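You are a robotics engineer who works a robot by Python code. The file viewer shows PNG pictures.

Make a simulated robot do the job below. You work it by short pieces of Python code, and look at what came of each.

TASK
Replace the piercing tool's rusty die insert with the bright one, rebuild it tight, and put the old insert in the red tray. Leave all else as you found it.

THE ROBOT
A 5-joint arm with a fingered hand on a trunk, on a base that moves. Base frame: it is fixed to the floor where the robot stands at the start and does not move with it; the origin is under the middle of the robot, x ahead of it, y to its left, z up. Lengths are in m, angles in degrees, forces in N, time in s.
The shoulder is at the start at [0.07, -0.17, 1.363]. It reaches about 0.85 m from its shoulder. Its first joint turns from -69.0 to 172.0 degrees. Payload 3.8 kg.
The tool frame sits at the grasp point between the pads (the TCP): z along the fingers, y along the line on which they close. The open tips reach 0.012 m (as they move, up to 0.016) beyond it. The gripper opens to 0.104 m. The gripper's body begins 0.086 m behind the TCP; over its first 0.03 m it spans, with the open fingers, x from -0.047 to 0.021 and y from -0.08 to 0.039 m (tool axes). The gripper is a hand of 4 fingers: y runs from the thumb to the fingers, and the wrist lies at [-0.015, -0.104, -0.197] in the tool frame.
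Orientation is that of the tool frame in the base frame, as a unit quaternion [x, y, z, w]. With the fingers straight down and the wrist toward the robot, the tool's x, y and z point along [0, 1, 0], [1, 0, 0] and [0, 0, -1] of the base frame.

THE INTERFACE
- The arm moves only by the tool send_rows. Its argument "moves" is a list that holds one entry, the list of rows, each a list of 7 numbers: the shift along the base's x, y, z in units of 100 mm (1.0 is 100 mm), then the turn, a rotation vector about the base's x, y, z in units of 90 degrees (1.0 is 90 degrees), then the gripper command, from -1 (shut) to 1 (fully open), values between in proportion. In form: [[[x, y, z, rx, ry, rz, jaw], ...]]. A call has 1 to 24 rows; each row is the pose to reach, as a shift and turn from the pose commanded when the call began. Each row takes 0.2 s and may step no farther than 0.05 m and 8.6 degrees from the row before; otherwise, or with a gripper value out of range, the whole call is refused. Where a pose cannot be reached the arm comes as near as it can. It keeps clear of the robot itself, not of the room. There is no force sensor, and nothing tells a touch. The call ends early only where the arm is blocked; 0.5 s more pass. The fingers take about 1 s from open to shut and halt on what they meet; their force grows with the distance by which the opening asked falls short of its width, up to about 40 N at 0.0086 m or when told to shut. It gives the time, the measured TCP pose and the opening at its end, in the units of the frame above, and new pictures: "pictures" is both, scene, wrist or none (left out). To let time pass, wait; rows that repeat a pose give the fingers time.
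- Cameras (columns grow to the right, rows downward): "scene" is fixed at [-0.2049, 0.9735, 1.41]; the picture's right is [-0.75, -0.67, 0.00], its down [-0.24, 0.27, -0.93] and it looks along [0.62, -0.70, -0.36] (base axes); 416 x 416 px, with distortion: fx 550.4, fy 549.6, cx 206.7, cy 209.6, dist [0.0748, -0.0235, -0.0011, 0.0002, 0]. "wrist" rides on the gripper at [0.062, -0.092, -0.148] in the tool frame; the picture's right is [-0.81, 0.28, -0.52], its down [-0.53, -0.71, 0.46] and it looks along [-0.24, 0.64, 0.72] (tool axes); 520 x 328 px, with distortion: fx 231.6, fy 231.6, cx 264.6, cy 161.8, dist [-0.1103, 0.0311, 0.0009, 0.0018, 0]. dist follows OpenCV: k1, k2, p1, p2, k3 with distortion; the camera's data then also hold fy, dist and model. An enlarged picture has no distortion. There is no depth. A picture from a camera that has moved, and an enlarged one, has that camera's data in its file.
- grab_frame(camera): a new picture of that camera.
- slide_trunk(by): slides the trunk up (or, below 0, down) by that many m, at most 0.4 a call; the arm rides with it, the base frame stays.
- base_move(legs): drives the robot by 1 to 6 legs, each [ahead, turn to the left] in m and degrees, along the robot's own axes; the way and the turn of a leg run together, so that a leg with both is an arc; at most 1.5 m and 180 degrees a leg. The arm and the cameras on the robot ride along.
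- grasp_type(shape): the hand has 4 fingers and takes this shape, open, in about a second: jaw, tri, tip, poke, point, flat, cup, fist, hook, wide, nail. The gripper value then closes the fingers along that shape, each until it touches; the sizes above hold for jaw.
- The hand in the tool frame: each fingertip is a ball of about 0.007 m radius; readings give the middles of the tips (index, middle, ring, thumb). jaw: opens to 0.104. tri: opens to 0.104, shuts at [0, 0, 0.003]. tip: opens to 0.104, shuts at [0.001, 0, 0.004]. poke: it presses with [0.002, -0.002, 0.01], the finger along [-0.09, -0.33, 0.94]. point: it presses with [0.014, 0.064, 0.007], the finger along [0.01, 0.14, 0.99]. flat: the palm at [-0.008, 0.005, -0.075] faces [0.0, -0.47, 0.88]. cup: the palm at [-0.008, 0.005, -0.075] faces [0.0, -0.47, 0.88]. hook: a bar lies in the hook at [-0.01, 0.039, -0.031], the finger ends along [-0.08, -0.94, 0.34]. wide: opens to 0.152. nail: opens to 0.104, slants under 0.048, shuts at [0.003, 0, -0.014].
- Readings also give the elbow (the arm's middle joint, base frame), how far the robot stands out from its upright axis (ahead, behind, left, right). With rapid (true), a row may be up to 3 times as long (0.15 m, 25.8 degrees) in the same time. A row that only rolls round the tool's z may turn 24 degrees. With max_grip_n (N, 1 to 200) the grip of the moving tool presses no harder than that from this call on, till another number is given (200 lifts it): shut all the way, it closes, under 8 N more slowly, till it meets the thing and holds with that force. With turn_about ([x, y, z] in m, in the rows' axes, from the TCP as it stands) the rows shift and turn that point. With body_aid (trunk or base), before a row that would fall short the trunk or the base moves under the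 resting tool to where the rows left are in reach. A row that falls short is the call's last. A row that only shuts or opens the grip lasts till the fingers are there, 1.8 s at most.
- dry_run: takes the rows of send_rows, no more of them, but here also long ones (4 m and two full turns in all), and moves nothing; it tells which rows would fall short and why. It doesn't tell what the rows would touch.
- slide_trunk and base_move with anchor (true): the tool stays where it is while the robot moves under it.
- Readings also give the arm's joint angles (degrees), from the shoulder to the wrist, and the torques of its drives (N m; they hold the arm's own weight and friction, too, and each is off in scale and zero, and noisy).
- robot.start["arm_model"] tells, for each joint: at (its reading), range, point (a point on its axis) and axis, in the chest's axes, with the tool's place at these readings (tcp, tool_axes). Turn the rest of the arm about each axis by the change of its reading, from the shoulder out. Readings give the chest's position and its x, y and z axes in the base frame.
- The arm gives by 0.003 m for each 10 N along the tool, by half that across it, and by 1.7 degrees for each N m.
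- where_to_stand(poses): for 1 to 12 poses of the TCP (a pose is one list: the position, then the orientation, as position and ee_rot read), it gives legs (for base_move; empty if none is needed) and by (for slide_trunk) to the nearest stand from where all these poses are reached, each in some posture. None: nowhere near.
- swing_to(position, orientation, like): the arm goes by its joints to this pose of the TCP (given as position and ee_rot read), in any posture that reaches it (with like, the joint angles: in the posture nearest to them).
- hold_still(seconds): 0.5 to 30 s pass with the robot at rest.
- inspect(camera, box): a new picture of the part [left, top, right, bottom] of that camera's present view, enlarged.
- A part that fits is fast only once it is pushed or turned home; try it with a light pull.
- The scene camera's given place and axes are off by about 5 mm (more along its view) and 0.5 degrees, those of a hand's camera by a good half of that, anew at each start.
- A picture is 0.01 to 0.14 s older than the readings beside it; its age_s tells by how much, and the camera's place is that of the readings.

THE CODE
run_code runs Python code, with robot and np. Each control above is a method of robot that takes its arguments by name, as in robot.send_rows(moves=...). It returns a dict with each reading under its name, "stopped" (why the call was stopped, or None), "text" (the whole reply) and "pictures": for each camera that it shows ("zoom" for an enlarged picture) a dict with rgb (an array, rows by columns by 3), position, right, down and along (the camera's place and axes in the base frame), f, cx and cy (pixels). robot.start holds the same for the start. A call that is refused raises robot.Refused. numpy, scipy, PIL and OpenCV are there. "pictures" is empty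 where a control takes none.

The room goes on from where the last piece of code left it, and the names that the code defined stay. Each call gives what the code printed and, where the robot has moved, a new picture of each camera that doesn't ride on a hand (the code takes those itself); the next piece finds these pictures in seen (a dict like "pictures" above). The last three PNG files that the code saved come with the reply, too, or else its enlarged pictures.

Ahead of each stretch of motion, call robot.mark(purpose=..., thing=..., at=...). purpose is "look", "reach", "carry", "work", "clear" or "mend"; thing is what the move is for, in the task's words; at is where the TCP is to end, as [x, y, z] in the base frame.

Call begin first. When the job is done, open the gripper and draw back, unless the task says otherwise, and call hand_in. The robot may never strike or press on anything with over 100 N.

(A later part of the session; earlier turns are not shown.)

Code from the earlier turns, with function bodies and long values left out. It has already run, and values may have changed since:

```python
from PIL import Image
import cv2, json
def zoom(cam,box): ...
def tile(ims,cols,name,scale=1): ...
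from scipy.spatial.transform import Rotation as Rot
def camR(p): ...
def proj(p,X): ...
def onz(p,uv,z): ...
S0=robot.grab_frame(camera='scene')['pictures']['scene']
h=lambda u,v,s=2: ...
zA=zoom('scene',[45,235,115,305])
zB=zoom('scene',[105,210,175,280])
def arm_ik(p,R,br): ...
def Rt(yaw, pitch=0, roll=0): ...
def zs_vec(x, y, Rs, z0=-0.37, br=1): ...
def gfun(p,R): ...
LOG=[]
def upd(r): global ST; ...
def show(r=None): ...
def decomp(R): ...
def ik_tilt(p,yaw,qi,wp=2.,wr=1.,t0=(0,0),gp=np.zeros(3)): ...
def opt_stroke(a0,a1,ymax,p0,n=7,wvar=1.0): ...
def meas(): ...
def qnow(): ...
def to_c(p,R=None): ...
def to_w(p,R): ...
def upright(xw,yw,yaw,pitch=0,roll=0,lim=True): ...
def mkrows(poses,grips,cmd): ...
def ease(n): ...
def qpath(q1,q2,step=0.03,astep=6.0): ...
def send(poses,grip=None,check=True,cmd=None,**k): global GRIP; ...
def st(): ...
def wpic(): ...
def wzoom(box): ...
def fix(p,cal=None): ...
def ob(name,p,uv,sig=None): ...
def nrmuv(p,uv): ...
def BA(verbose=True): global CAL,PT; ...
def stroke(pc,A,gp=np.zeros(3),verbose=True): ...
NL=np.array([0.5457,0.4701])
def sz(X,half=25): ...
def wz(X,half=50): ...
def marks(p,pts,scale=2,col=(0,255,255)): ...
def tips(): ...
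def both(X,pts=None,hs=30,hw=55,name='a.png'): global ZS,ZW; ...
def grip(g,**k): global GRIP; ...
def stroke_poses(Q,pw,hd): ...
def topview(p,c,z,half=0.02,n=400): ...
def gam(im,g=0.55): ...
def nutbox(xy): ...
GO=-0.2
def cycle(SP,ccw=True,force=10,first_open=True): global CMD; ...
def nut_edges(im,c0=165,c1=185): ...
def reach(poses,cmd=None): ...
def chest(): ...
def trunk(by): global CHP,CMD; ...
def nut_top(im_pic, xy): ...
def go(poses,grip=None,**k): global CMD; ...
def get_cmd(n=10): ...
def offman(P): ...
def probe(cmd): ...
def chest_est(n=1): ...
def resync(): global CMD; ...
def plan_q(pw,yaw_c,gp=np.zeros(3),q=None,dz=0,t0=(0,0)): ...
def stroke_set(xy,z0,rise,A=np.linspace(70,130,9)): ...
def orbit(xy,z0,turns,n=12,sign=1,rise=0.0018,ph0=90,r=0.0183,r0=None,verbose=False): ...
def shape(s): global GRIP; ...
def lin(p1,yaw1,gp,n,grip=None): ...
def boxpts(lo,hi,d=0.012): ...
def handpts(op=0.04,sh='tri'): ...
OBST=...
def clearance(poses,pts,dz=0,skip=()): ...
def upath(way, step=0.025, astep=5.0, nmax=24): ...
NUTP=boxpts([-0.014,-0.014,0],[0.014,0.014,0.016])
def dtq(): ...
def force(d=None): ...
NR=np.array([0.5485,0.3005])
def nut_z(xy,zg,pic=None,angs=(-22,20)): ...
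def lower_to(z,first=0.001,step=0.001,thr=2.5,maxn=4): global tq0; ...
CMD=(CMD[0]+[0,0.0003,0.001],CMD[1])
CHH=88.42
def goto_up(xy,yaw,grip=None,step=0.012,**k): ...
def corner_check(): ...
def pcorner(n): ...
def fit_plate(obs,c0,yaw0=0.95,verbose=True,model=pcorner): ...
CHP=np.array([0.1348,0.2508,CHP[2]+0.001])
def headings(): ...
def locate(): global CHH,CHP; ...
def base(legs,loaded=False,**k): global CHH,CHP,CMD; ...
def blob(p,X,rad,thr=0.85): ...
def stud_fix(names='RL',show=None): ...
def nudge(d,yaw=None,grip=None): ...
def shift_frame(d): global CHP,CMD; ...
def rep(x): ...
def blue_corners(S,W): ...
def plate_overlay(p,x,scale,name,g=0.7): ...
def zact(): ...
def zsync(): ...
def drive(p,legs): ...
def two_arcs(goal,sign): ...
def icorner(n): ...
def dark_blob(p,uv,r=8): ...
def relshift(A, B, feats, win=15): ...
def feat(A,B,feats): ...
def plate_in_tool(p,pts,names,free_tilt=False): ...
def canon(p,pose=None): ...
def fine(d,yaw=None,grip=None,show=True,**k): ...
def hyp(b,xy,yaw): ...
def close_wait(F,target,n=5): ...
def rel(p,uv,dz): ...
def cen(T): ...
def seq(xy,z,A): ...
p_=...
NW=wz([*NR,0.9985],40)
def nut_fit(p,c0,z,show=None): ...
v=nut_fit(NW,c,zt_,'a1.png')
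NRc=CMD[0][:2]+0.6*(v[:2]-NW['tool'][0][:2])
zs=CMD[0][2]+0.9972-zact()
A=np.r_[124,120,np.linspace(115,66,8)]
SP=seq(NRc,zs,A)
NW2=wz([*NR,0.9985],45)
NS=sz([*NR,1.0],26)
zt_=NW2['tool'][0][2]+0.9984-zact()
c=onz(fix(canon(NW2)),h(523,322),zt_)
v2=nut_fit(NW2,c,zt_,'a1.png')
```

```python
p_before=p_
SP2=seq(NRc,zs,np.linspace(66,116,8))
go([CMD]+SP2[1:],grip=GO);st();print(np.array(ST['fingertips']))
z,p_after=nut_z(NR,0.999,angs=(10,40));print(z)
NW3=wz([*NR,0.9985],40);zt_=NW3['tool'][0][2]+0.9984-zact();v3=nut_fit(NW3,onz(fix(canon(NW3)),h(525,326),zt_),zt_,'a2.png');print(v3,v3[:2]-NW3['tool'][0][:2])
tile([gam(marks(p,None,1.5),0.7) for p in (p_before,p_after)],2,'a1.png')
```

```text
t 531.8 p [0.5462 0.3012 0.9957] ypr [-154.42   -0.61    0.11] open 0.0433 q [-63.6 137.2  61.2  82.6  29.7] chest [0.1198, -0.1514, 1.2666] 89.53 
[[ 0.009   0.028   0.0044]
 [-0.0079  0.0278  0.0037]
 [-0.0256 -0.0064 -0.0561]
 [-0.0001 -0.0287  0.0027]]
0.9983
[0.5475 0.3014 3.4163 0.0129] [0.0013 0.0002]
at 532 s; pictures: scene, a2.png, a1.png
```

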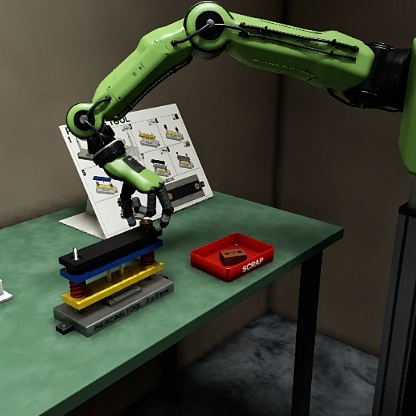

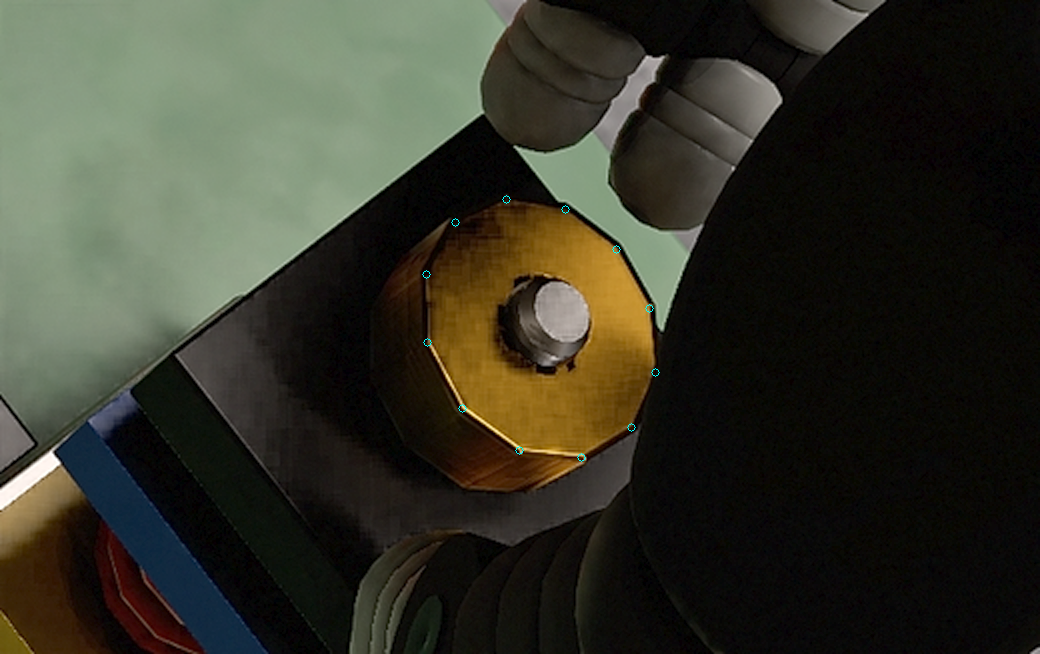

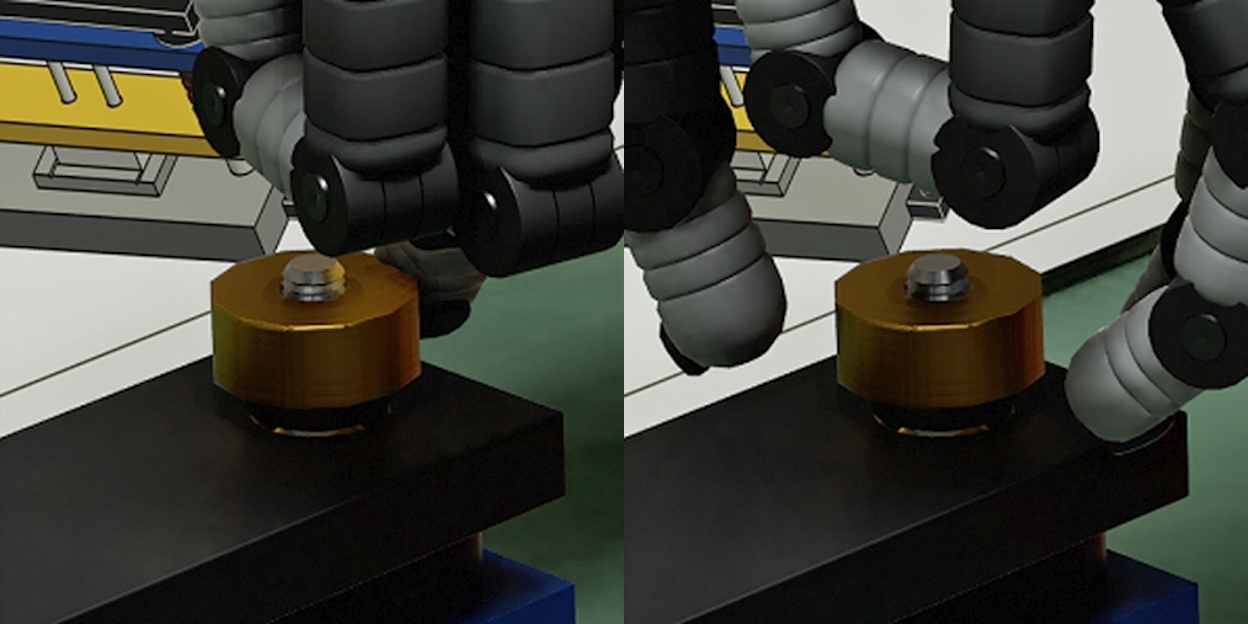

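```python
def vshift(a,b,box):
    x0,y0,x1,y1=box
    A,B=[cv2.GaussianBlur(p['rgb'].astype(np.float32)[...,0],(0,0),0.8) for p in (a,b)]
    pa=A[y0:y1,x0:x1].mean(1);best=[]
    for d in np.arange(-3,3.01,0.05):
        M=np.float32([[1,0,0],[0,1,-d]]);pb=cv2.warpAffine(B,M,B.shape[::-1],flags=cv2.INTER_LINEAR)[y0:y1,x0:x1]
        ga,gb=np.diff(A[y0:y1,x0:x1],axis=0).ravel(),np.diff(pb,axis=0).ravel();best.append((np.corrcoef(ga,gb)[0,1],d))
    return max(best)
for nm,box in (('top back edge',(150,160,185,190)),('front top edge',(170,208,240,228)),('bottom edge',(170,260,240,280)),('plate corner',(340,255,372,290))):
    print(nm,vshift(p_before,p_after,box))
print('px per mm',np.linalg.norm(proj(fix(p_after),[*NR,0.999])-proj(fix(p_after),[*NR,0.998])))
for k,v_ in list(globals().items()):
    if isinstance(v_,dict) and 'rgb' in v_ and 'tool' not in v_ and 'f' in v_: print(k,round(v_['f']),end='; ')
```

```text
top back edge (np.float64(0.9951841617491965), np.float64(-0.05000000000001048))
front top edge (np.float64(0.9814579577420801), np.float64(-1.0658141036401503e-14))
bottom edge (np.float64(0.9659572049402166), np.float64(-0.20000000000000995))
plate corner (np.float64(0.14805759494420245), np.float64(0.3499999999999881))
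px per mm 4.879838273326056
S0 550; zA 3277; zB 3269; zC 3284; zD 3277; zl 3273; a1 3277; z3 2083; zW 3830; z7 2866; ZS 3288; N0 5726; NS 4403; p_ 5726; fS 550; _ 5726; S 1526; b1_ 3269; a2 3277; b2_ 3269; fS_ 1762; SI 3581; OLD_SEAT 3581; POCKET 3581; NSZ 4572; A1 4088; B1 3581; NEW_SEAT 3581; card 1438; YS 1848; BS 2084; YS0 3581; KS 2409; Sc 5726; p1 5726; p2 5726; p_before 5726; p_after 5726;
at 532 s; pictures: none, as the robot has not moved
```

```python
names=['zA','zB','zC','zD','zl','a1','z7','N0','b1_','a2','b2_','zW']
ims=[]
for n in names:
    im=gam(np.ascontiguousarray(cv2.resize(globals()[n]['rgb'],(312,312))),0.7).copy();cv2.putText(im,n,(5,20),cv2.FONT_HERSHEY_SIMPLEX,0.7,(0,255,255),2);ims.append(im)
tile(ims,4,'a1.png')
ims=[]
for n in ['z1','z2','z4','z5','z6','ZW']:
    im=gam(np.ascontiguousarray(globals()[n]['rgb']),0.7).copy();cv2.putText(im,n,(5,20),cv2.FONT_HERSHEY_SIMPLEX,0.7,(0,255,255),2);ims.append(im)
tile(ims,2,'a2.png')
```

```text
Traceback (most recent call last):
  File "code204", line 8, in <module>
    im=gam(np.ascontiguousarray(globals()[n]['rgb']),0.7).copy();cv2.putText(im,n,(5,20),cv2.FONT_HERSHEY_SIMPLEX,0.7,(0,255,255),2);ims.append(im)
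                                ~~~~~~~~~~~~^^^^^^^
TypeError: 'float' object is not subscriptable
at 532 s; pictures: a1.png
```

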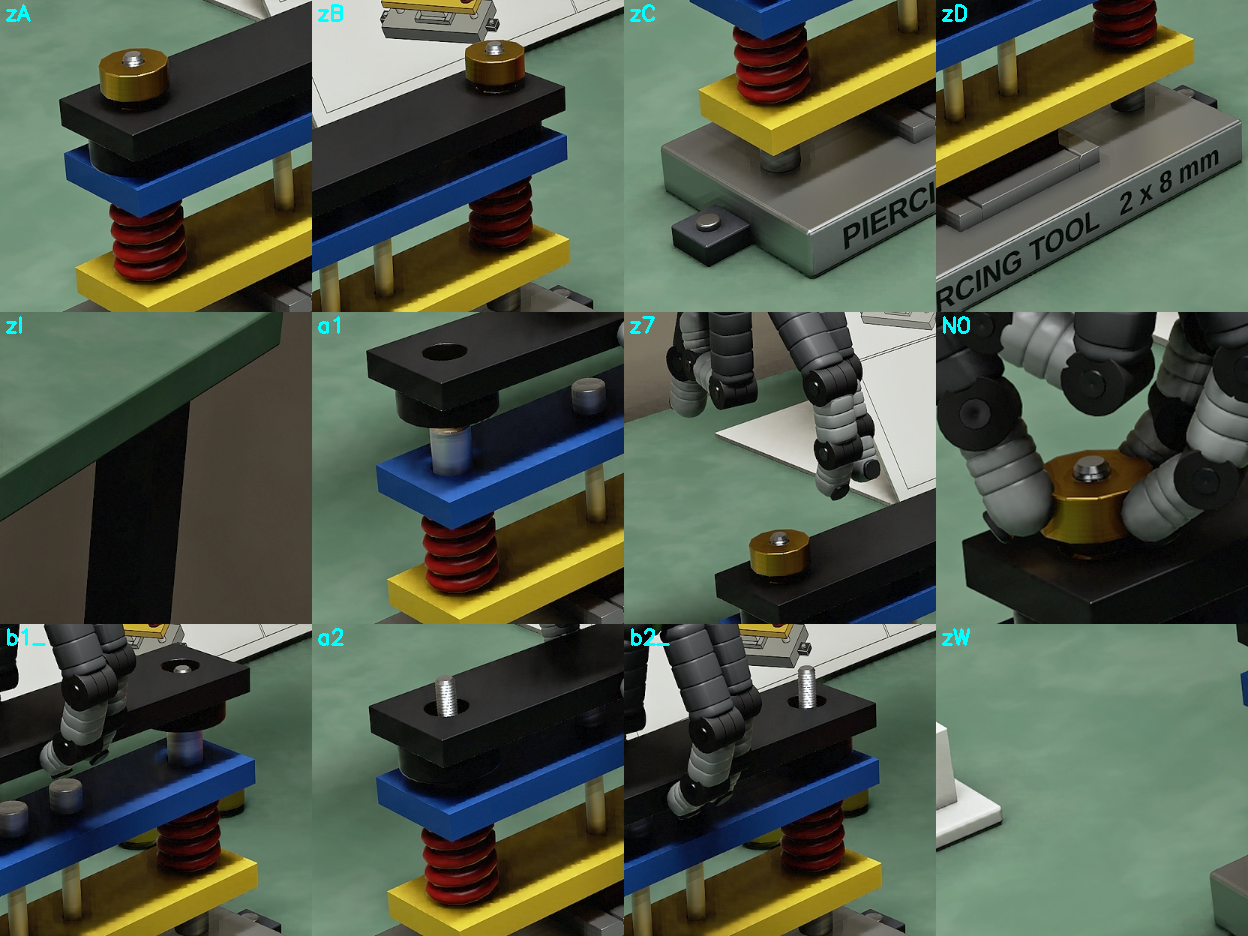

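```python
def same_box(ref):
    w=int(round(416*550.4/ref['f']))
    c=proj(S0,np.array(ref['position'])+camR(ref)@np.array([(207.5-ref['cx'])/ref['f'],(207.5-ref['cy'])/ref['f'],1]));l,t=c[0]-w/2+0.5,c[1]-w/2+0.5
    return [int(round(l)),int(round(t)),int(round(l))+w,int(round(t))+w]
bB=same_box(zB);bA=same_box(zA);print(bA,bB)
nB=zoom('scene',bB);print([ (zB[k],nB[k]) for k in ('f','cx','cy')],zB['along'],nB['along'])
tile([cv2.resize(gam(p['rgb'],0.7)[30:160,180:350],None,fx=4,fy=4,interpolation=cv2.INTER_CUBIC) for p in (zB,nB)],2,'a1.png')
for nm,box in (('top back edge',(215,48,232,66)),('front top edge',(222,76,262,92)),('bottom edge',(222,104,262,122)),('plate front edge',(240,135,300,165)),('stud top',(236,50,250,62))):
    print(nm,vshift(zB,nB,box))
print('px per mm',np.linalg.norm(proj(fix(nB),[*NR,0.999])-proj(fix(nB),[*NR,0.998])))
```

```text
[46, 235, 116, 305] [106, 210, 176, 280]
[(3269.3, 3269.3), (603.2, 597.5), (-2.5, -2.5)] [ 0.6214 -0.696  -0.3598] [ 0.6214 -0.696  -0.3598]
top back edge (np.float64(0.37547773753053026), np.float64(-1.2500000000000062))
front top edge (np.float64(0.7095572993943148), np.float64(-0.15000000000001013))
bottom edge (np.float64(0.7427457188700994), np.float64(-0.6500000000000083))
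plate front edge (np.float64(0.5700674364264882), np.float64(-1.8000000000000043))
stud top (np.float64(0.8584099149609421), np.float64(-0.25000000000000977))
px per mm 2.786080693476461
at 532 s; pictures: a1.png
```

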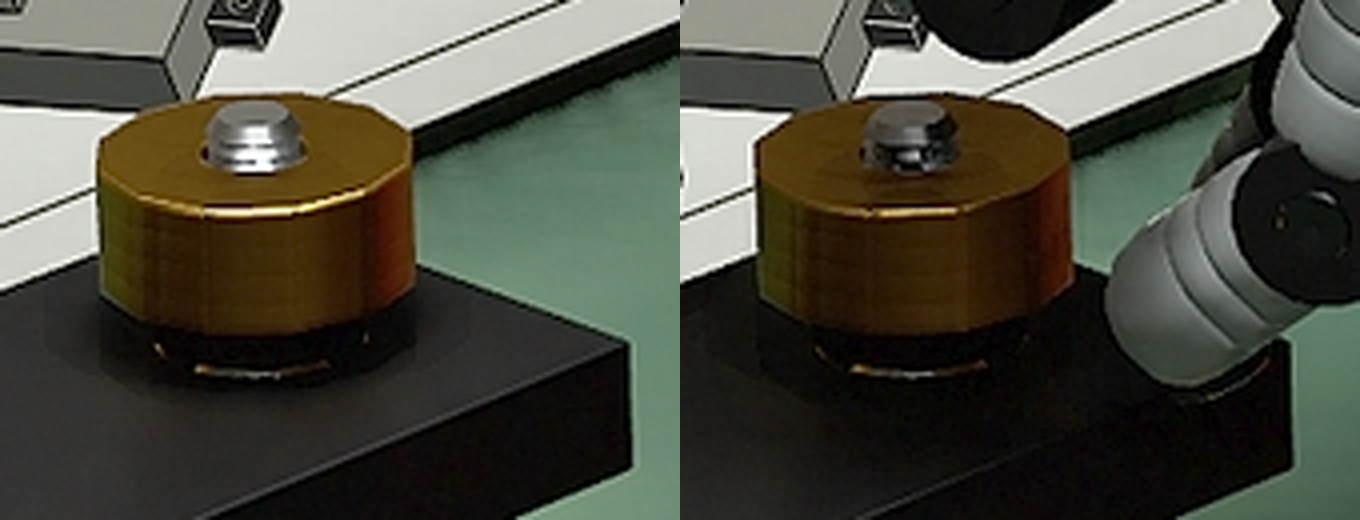

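```python
bB=[105,210,175,280];nB=zoom('scene',bB);print([ (zB[k],nB[k]) for k in ('f','cx','cy')])
tile([cv2.resize(gam(p['rgb'],0.7)[30:160,180:350],None,fx=6,fy=5,interpolation=cv2.INTER_CUBIC) for p in (zB,nB)],1,'a1.png')
for nm,box in (('top back edge',(208,50,232,66)),('top back edge R',(255,50,280,66)),('front top edge',(222,76,262,92)),('bottom edge',(222,104,262,118)),('plate left edge',(182,90,202,108)),('stud top',(236,50,250,62))):
    print(nm,vshift(zB,nB,box))
for n in ('W1','W2','W3','z4','z5','z6'):
    p=globals()[n];uv=proj(fix(canon(p)),[[*NR,0.9985],[*NL,0.999]]);print(n,uv.round(0).tolist(),p['rgb'].shape)
```

```text
[(3269.3, 3269.3), (603.2, 603.2), (-2.5, -2.5)]
top back edge (np.float64(0.9747232768012413), np.float64(-0.1000000000000103))
top back edge R (np.float64(0.9868312584085526), np.float64(-1.0658141036401503e-14))
front top edge (np.float64(0.9202401387494352), np.float64(0.1499999999999888))
bottom edge (np.float64(0.9708420945109151), np.float64(0.09999999999998899))
plate left edge (np.float64(0.98490990411763), np.float64(0.3999999999999879))
stud top (np.float64(0.9409747515101522), np.float64(-0.05000000000001048))
W1 [[196.0, 525.0], [258.0, 271.0]] (328, 520, 3)
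W2 [[81.0, 206.0], [179.0, 256.0]] (328, 520, 3)
W3 [[59.0, 125.0], [230.0, 222.0]] (328, 520, 3)
z4 [[17.0, 19.0], [334.0, 163.0]] (327, 520, 3)
z5 [[-273.0, -178.0], [259.0, 105.0]] (327, 520, 3)
z6 [[163.0, 78.0], [592.0, 306.0]] (327, 520, 3)
at 532 s; pictures: a1.png
```

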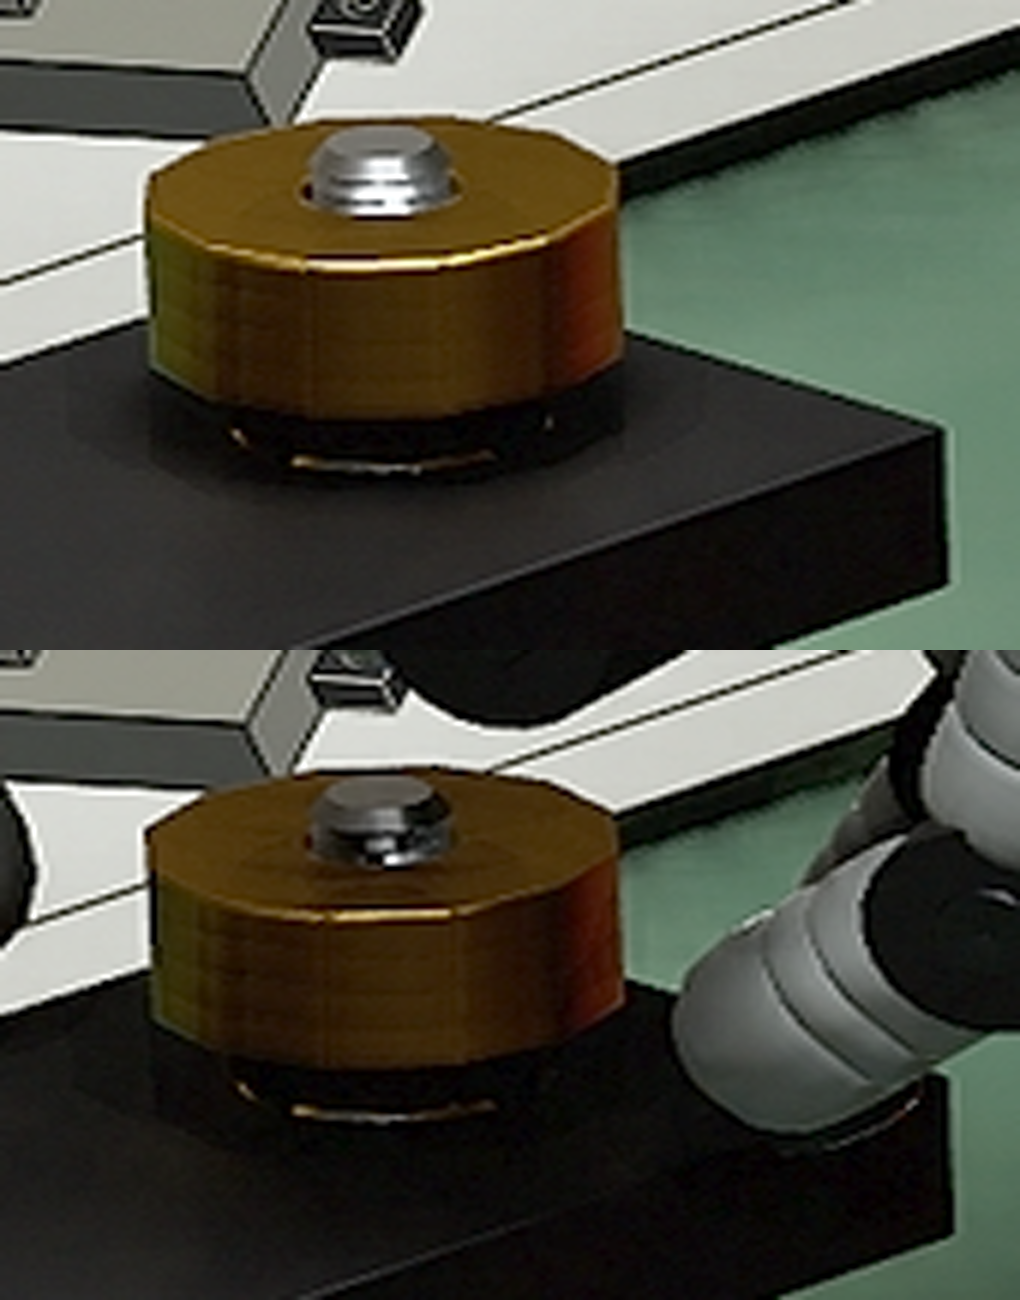

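```python
NRc=CMD[0][:2]+0.7*(v3[:2]-NW3['tool'][0][:2]);zs=CMD[0][2]+0.0003
SP=seq(NRc,zs,[116,109,102,95,88,82,77,72])
go([SP[0],SP[0]],grip=[GO,-1],max_grip_n=40);st();print(np.array(ST['fingertips'])[[0,1,3]].tolist())
go(SP[1:5]);st();print(np.array(ST['fingertips'])[[0,1,3]].tolist(),ST['joint torques'])
def phase(xy,z,name=None):
    w=wz([*xy,z],45);zt_=w['tool'][0][2]+z-zact();return nut_fit(w,np.array(xy),zt_,name)
print(phase([0.5475,0.301],0.9984,'a1.png'))
NS=sz([*NR,1.0],26);Image.fromarray(gam(marks(NS,None,2),0.7)).save('a2.png')
```

```text
t 533.7 p [0.5478 0.3024 0.9972] ypr [-154.58   -0.45    0.15] open 0.0125 q [-63.6 137.2  61.1  82.5  29.8] chest [0.1198, -0.1515, 1.2666] 89.53 
[[0.0157, 0.0118, 0.0036], [-0.0062, 0.0129, 0.0022], [-0.0002, -0.0168, 0.0019]]
t 535.0 p [0.5461 0.2983 0.996 ] ypr [178.38   0.24  -0.41] open 0.0109 q [-53.4 127.8  73.2  65.9  51.3] chest [0.1215, -0.1535, 1.2645] 89.53 
[[0.008, 0.011, 0.0028], [-0.0092, 0.0152, 0.0042], [-0.0103, -0.0162, 0.0006]] [20.37, 9.12, -0.22, -7.06, 0.03, -0.2, 0.21]
[0.5483 0.3015 5.0515 0.0129]
at 535 s; pictures: scene, a1.png, a2.png
```

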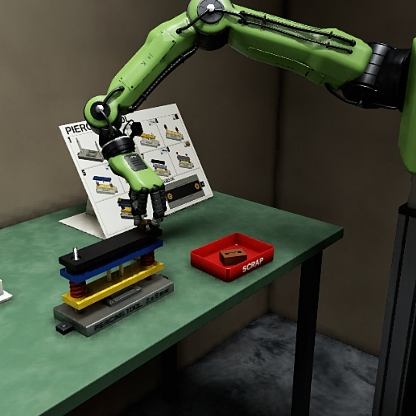

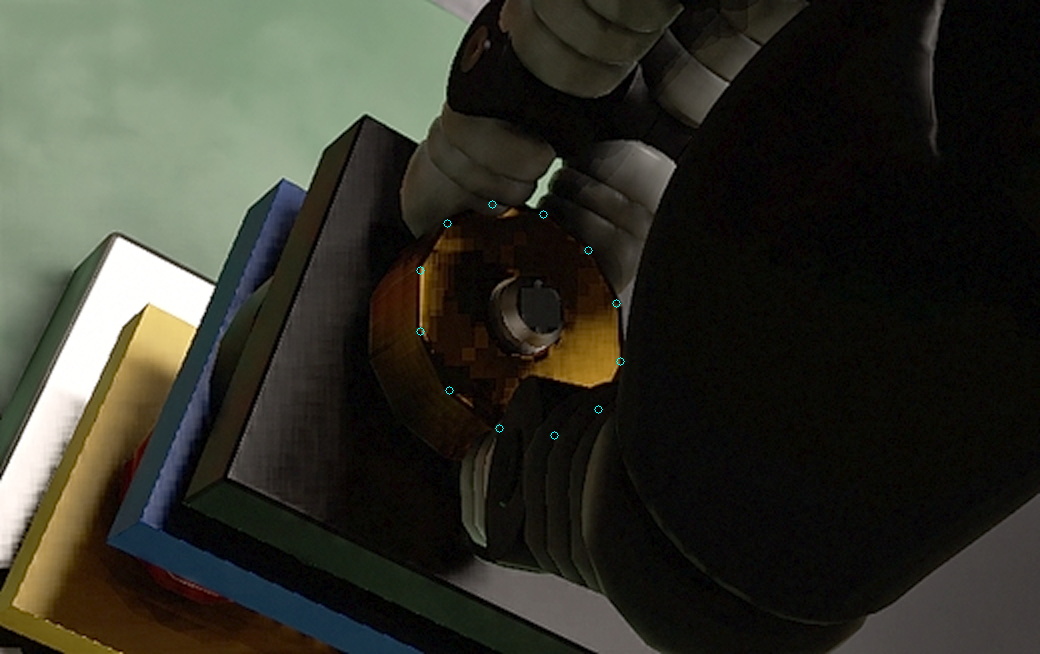

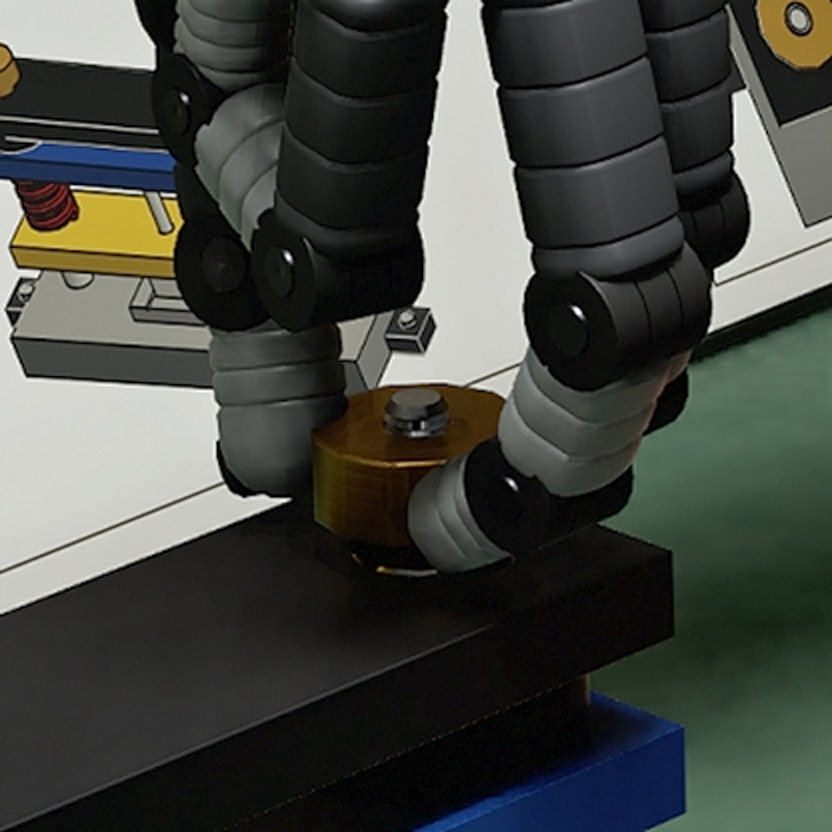

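```python
go(SP[5:7]);st();print(np.array(ST['fingertips'])[[0,1,3]].tolist(),ST['joint torques'])
print(phase([0.5475,0.301],0.9984,'a1.png'))
NS=sz([*NR,1.0],26);Image.fromarray(gam(marks(NS,None,2),0.7)).save('a2.png')
```

```text
t 535.9 p [0.5469 0.3    0.9958] ypr [167.81  -0.65   1.54] open 0.0102 q [-50.6 125.   75.3  61.9  60.7] chest [0.1222, -0.1505, 1.2616] 89.53 
[[0.0107, 0.0121, 0.0045], [-0.009, 0.0124, 0.0029], [-0.0114, -0.0138, 0.0016]] [18.62, 8.6, -0.43, -5.64, 0.01, 0.27, 0.51]
[0.5488 0.3012 2.7837 0.013 ]
at 536 s; pictures: scene, a1.png, a2.png
```

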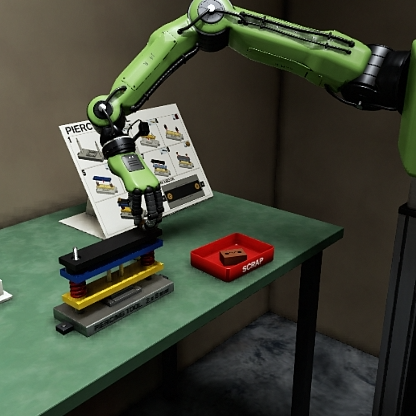

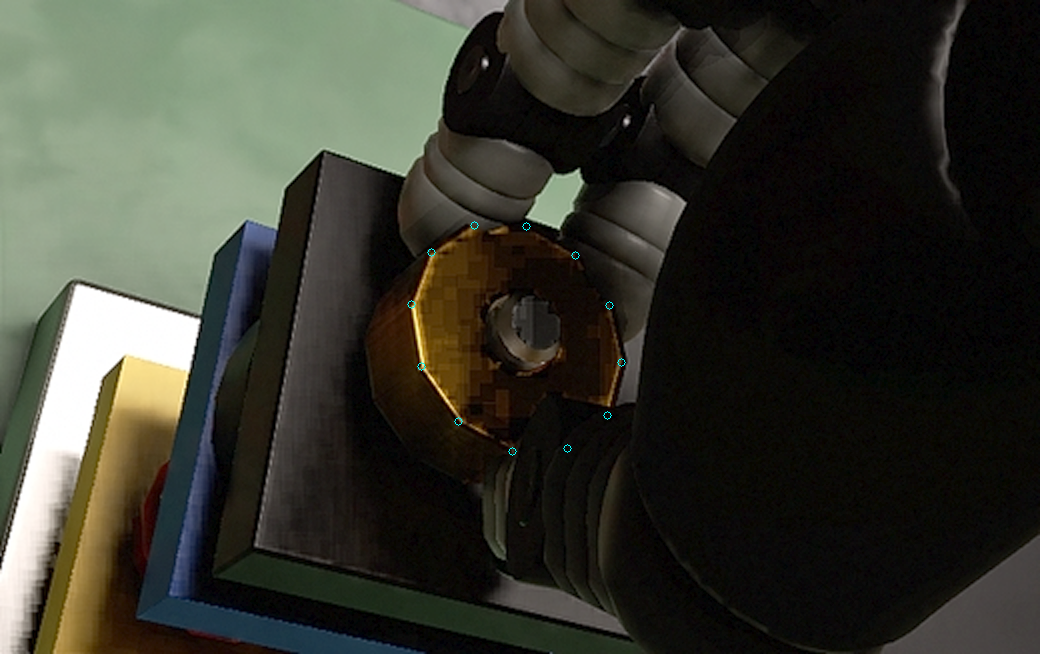

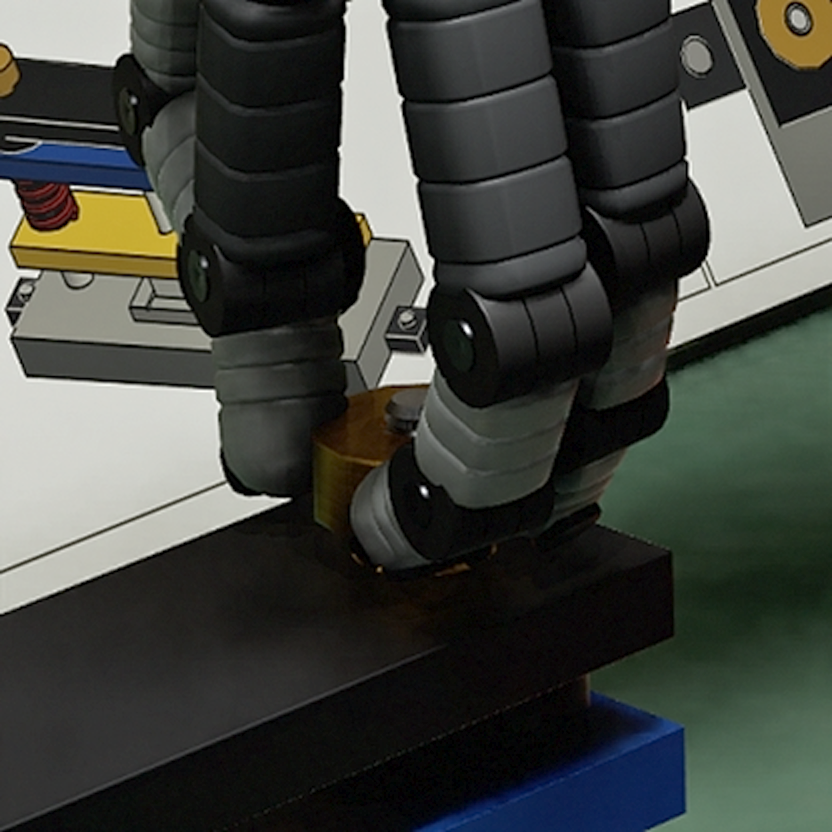

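```python
robot.mark(purpose='clear',thing='right brass nut',at=[NR[0],NR[1],1.035])
grip(GO);zsync();trunk(1.036-zact());zsync();st()
v4=phase([0.5475,0.301],0.9984,'a1.png');print(v4,nut_z(NR,0.999)[0])
OBST.pop('N2',None);OBST['nutR']=([0.533,0.286,0.98],[0.562,0.315,1.0])
for wp in [(0.625,0.287,76),(0.62,0.28,72),(0.63,0.295,74)]:
    P=upath([(wp[0],wp[1],CHH+wp[2]),(0.6705,0.2255,CHH+66)],step=0.025);print(wp,clearance(P,handpts(0.045)),P[0][0],P[-1][0],decomp(CMD[1]))
```

```text
t 538.4 p [0.5476 0.3005 1.0343] ypr [166.76  -0.37   1.02] open 0.0428 q [-50.5 124.7  75.7  60.7  61.2] chest [0.1207, -0.1521, 1.3019] 89.53 
[0.5485 0.3006 4.2398 0.0129] 0.9984
(0.625, 0.287, 76) ((0.0174, 'studR', 0), np.float64(0.1114)) [0.5639 0.3007 1.0314] [0.6705 0.2255 0.9724] (np.float64(166.53459766894932), np.float64(-0.3506671590322961), np.float64(0.9396347104544331))
(0.62, 0.28, 72) ((0.0098, 'studR', 1), np.float64(0.1114)) [0.5645 0.2985 1.0251] [0.6705 0.2255 0.9724] (np.float64(166.53459766894932), np.float64(-0.3506671590322961), np.float64(0.9396347104544331))
(0.63, 0.295, 74) ((0.0202, 'studR', 0), np.float64(0.1114)) [0.5628 0.3027 1.0342] [0.6705 0.2255 0.9724] (np.float64(166.53459766894932), np.float64(-0.3506671590322961), np.float64(0.9396347104544331))
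at 538 s; pictures: scene, a1.png
```

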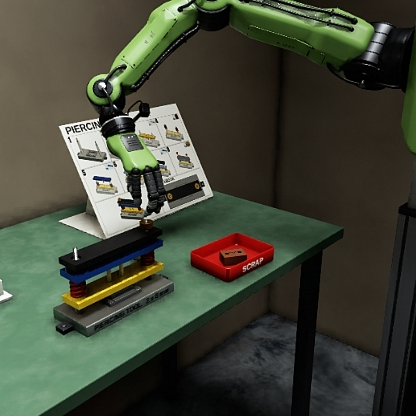

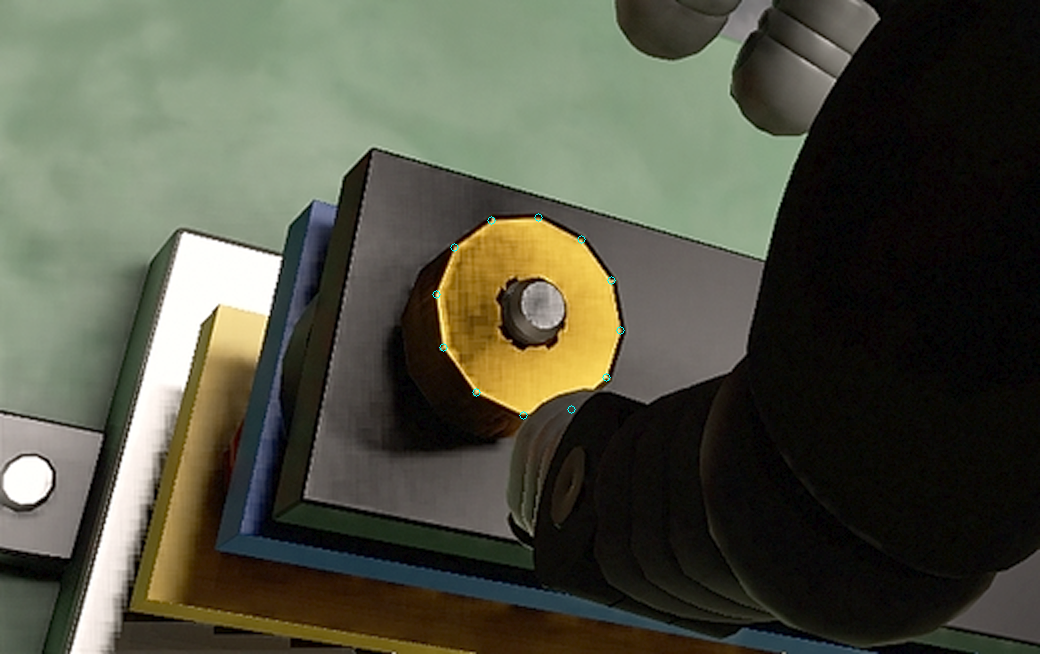

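```python
robot.mark(purpose='reach',thing='left brass nut',at=[0.6705,0.2255,0.8647])
P=upath([(0.625,0.287,CHH+76),(0.6705,0.2255,CHH+66)],step=0.025);go(P);zsync();trunk(0.885-zact());zsync();st()
NW=wz([0.6705,0.2255,0.866],45);zt_=NW['tool'][0][2]+0.866-zact()
v=nut_fit(NW,[0.6705,0.2255],zt_,'a1.png');t,R=NW['tool'];d=v[:2]-t[:2];print(v,d,np.r_[d,0]@R,'phase rel. to hand',(v[2]-decomp(R)[0])%30)
```

```text
t 542.5 p [0.6677 0.2251 0.8863] ypr [155.76  -0.28   0.23] open 0.0427 q [-58.9 110.1  59.6  66.6  53.5] chest [0.1203, -0.1534, 1.213] 89.53 
[ 0.6701  0.226  13.2301  0.0128] [0.0024 0.0009] [-0.0018 -0.0018 -0.    ] phase rel. to hand 7.471113556678489
at 542 s; pictures: scene, a1.png
```

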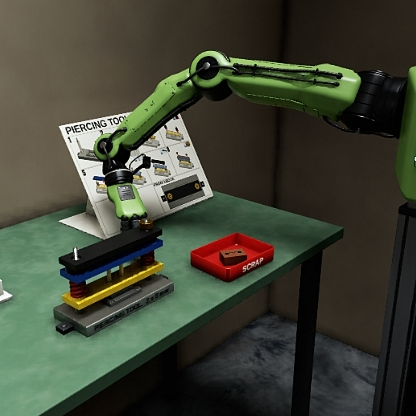

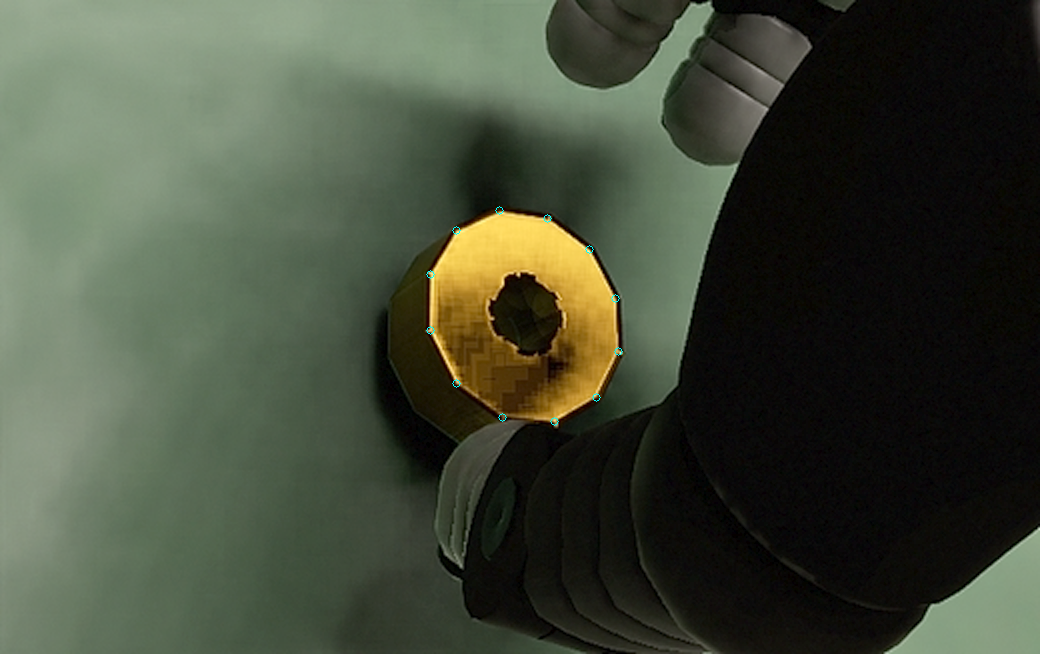

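```python
yaw=decomp(CMD[1])[0]-7.5;Rn=Rt(yaw,0,0)
za=zact();z0=CMD[0][2];goto_up(CMD[0][:2]+d-(Rn@[0.0002,-0.0013,0])[:2],yaw,step=0.008);dz=CMD[0][2]-z0;print(dz,zact())
trunk(0.8648-za-dz);st()
NW=wz([0.6705,0.2255,0.866],45);zt_=NW['tool'][0][2]+0.866-zact()
v=nut_fit(NW,[0.6705,0.2255],zt_,'a1.png');t,R=NW['tool'];d=v[:2]-t[:2];print(v,np.r_[d,0]@R,'phase rel. to hand',(v[2]-decomp(R)[0])%30,zact())
```

```text
-0.010159078561439494 0.8736258119928143
t 544.9 p [0.6718 0.2253 0.8636] ypr [148.    -0.21   0.14] open 0.0427 q [-57.4 107.7  61.9  61.   58.4] chest [0.1211, -0.1535, 1.2022] 89.53 
[ 0.6715  0.2257 12.1675  0.0128] [-0.0002  0.0004  0.    ] phase rel. to hand 14.16976433848859 0.8635915472448937
at 545 s; pictures: scene, a1.png
```

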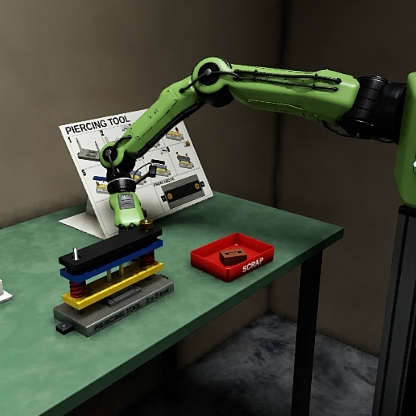

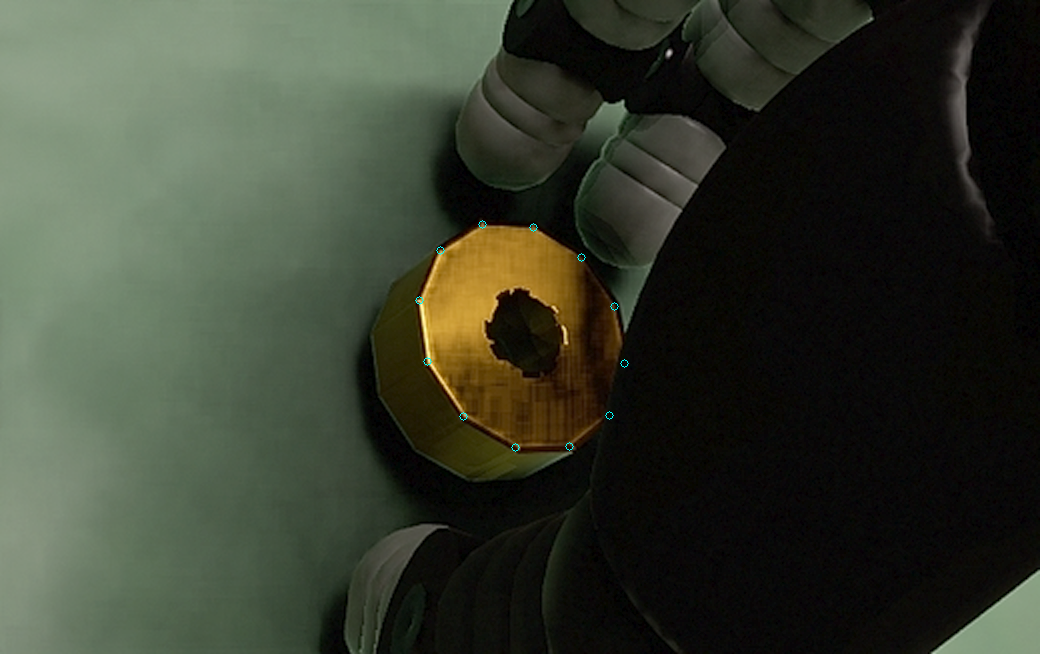

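```python
close_wait(8,0.024);print(np.array(ST['fingertips'])[[0,1,3]].tolist())
b=drive((CHP[0],CHP[1],CHH),[[0.153,0]])[-1];hy=hyp(b,NL,b[2]+112);print(b,hy,to_c(CMD[0]))
lift=1.034-(zact()+hy[1][0]-to_c(CMD[0])[2]);print(lift)
robot.mark(purpose='carry',thing='left brass nut',at=[NL[0],NL[1],1.0025])
trunk(lift);zsync();st();print(np.array(ST['fingertips'])[[0,1,3]].tolist())
def nut_in_hand(name='a1.png',g=(0,-0.0015)):
    t,R=meas();w=wz(t,45);v=nut_fit(w,(t+R@np.r_[g,0])[:2],t[2]+0.0015,name);print('nut in tool',np.r_[v[:2]-t[:2],0]@R,'phase',(v[2]-decomp(R)[0])%30,v[3]);return w,v
w,v=nut_in_hand()
```

```text
open 0.0202
[[0.0079, 0.0168, 0.0039], [-0.0081, 0.0133, 0.0047], [0.0008, -0.0183, 0.0032]]
[ 0.1231  0.0012 89.5343] (array([ 0.472, -0.419]), (-0.2208, array([-58.1, 137.7,  60.2,  85.8,  36.2]))) [ 0.3835 -0.5469 -0.3391]
0.052302607017488345
t 547.7 p [0.6711 0.2253 0.9144] ypr [148.05  -0.11   0.2 ] open 0.0173 q [-57.5 107.7  62.   60.9  58.4] chest [0.1212, -0.1523, 1.2536] 89.53 
[[0.008, 0.016, 0.0033], [-0.0081, 0.0133, 0.0047], [0.0009, -0.0197, 0.0029]]
nut in tool [ 0.0003 -0.0006 -0.    ] phase 8.275177864323496 0.012931194540907836
at 548 s; pictures: scene, a1.png
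```

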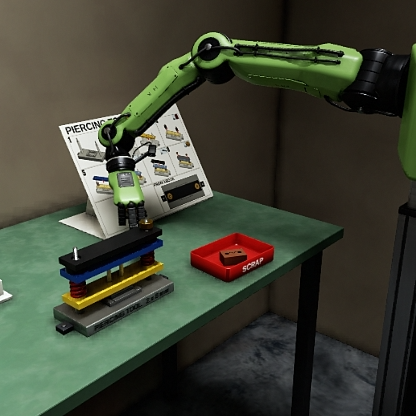

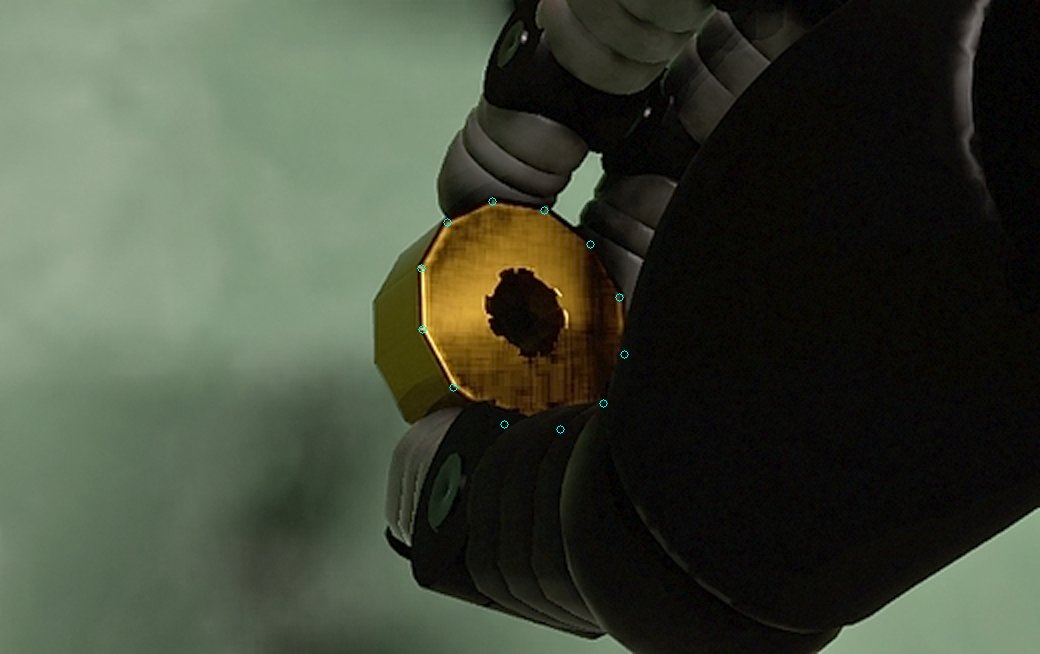

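```python
base([[0.153,0]]);zsync();st();w,v=nut_in_hand()
for wp in [(0.63,0.45,80),(0.635,0.455,82),(0.64,0.445,78)]:
    P=upath([(wp[0],wp[1],CHH+wp[2]),(NL[0],NL[1],CHH+112)],step=0.025);print(wp,clearance(P,np.r_[handpts(0.03),NUTP]),max(p[2] for p,R in P),P[-1][0],len(P))
```

```text
headings [89.51 89.56 89.8 ] est [0.1222 0.003  1.2552] chest [0.1224 0.0039 1.2577] CHP [0.1224 0.0033 1.2537]
resync: dp [-0.0005 -0.0012 -0.0014] drot [-0.12 -0.04  0.05] off [ 0.0007 -0.0003] chest est-CHP [-0.0002 -0.0003  0.0015] [-0.      0.0006  0.004 ]
t 549.5 p [0.6715 0.3815 0.9146] ypr [148.05   0.14   0.21] open 0.0191 q [-57.6 107.8  62.2  60.4  58.3] chest [0.1224, 0.0039, 1.2577] 89.58 
nut in tool [-0.0002 -0.0005  0.    ] phase 10.071978861202524 0.012875906713486039
(0.63, 0.45, 80) ((0.0083, 'studL', 12), np.float64(0.0604)) 1.0617378270743445 [0.5457 0.4701 1.0273] 13
(0.635, 0.455, 82) ((0.0083, 'studL', 13), np.float64(0.0608)) 1.09636592071707 [0.5457 0.4701 1.0273] 14
(0.64, 0.445, 78) ((0.0083, 'studL', 12), np.float64(0.0609)) 1.0665263254703836 [0.5457 0.4701 1.0273] 13
at 549 s; pictures: scene, a1.png
```

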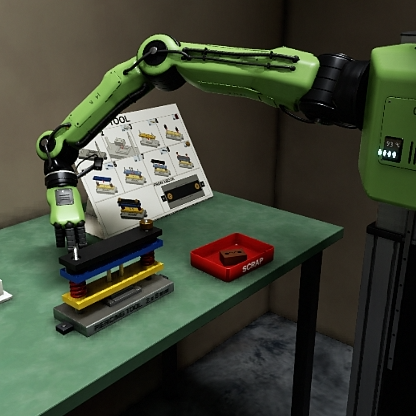

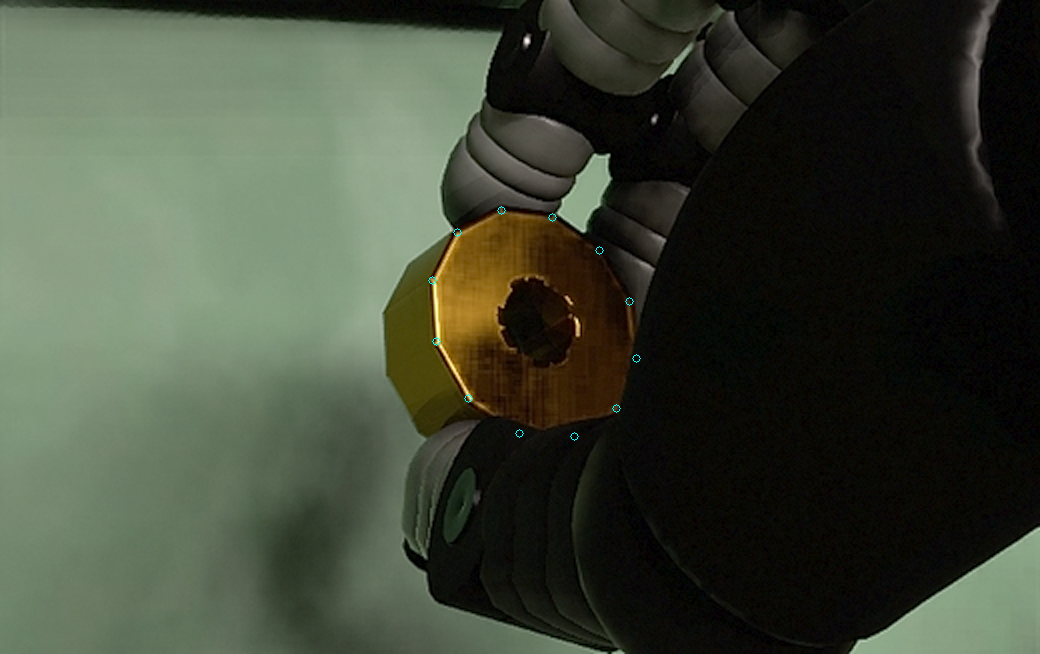

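```python
P=upath([(0.63,0.45,CHH+80),(NL[0]-0.0008,NL[1],CHH+112)],step=0.025);go(P);zsync();st();print(zact(),np.array(ST['fingertips'])[[0,1,3]].tolist())
NW=wz([*NL,1.015],45);NS=sz([*NL,1.008],20)
Image.fromarray(gam(marks(NW,None,2.5),0.7)).save('a1.png');Image.fromarray(gam(marks(NS,[[*NL,1.002],[*NL,1.009],[*NL,1.0255]],2.5),0.7)).save('a2.png')
```

```text
t 552.9 p [0.5447 0.4705 1.0268] ypr [-158.81    0.32    0.06] open 0.0175 q [-58.7 137.4  60.8  84.6  36. ] chest [0.1221, 0.0025, 1.2568] 89.58 
1.0272956370925694 [[0.0088, 0.0161, 0.0048], [-0.0092, 0.014, 0.0041], [0.0005, -0.0189, 0.0027]]
at 553 s; pictures: scene, a1.png, a2.png
```

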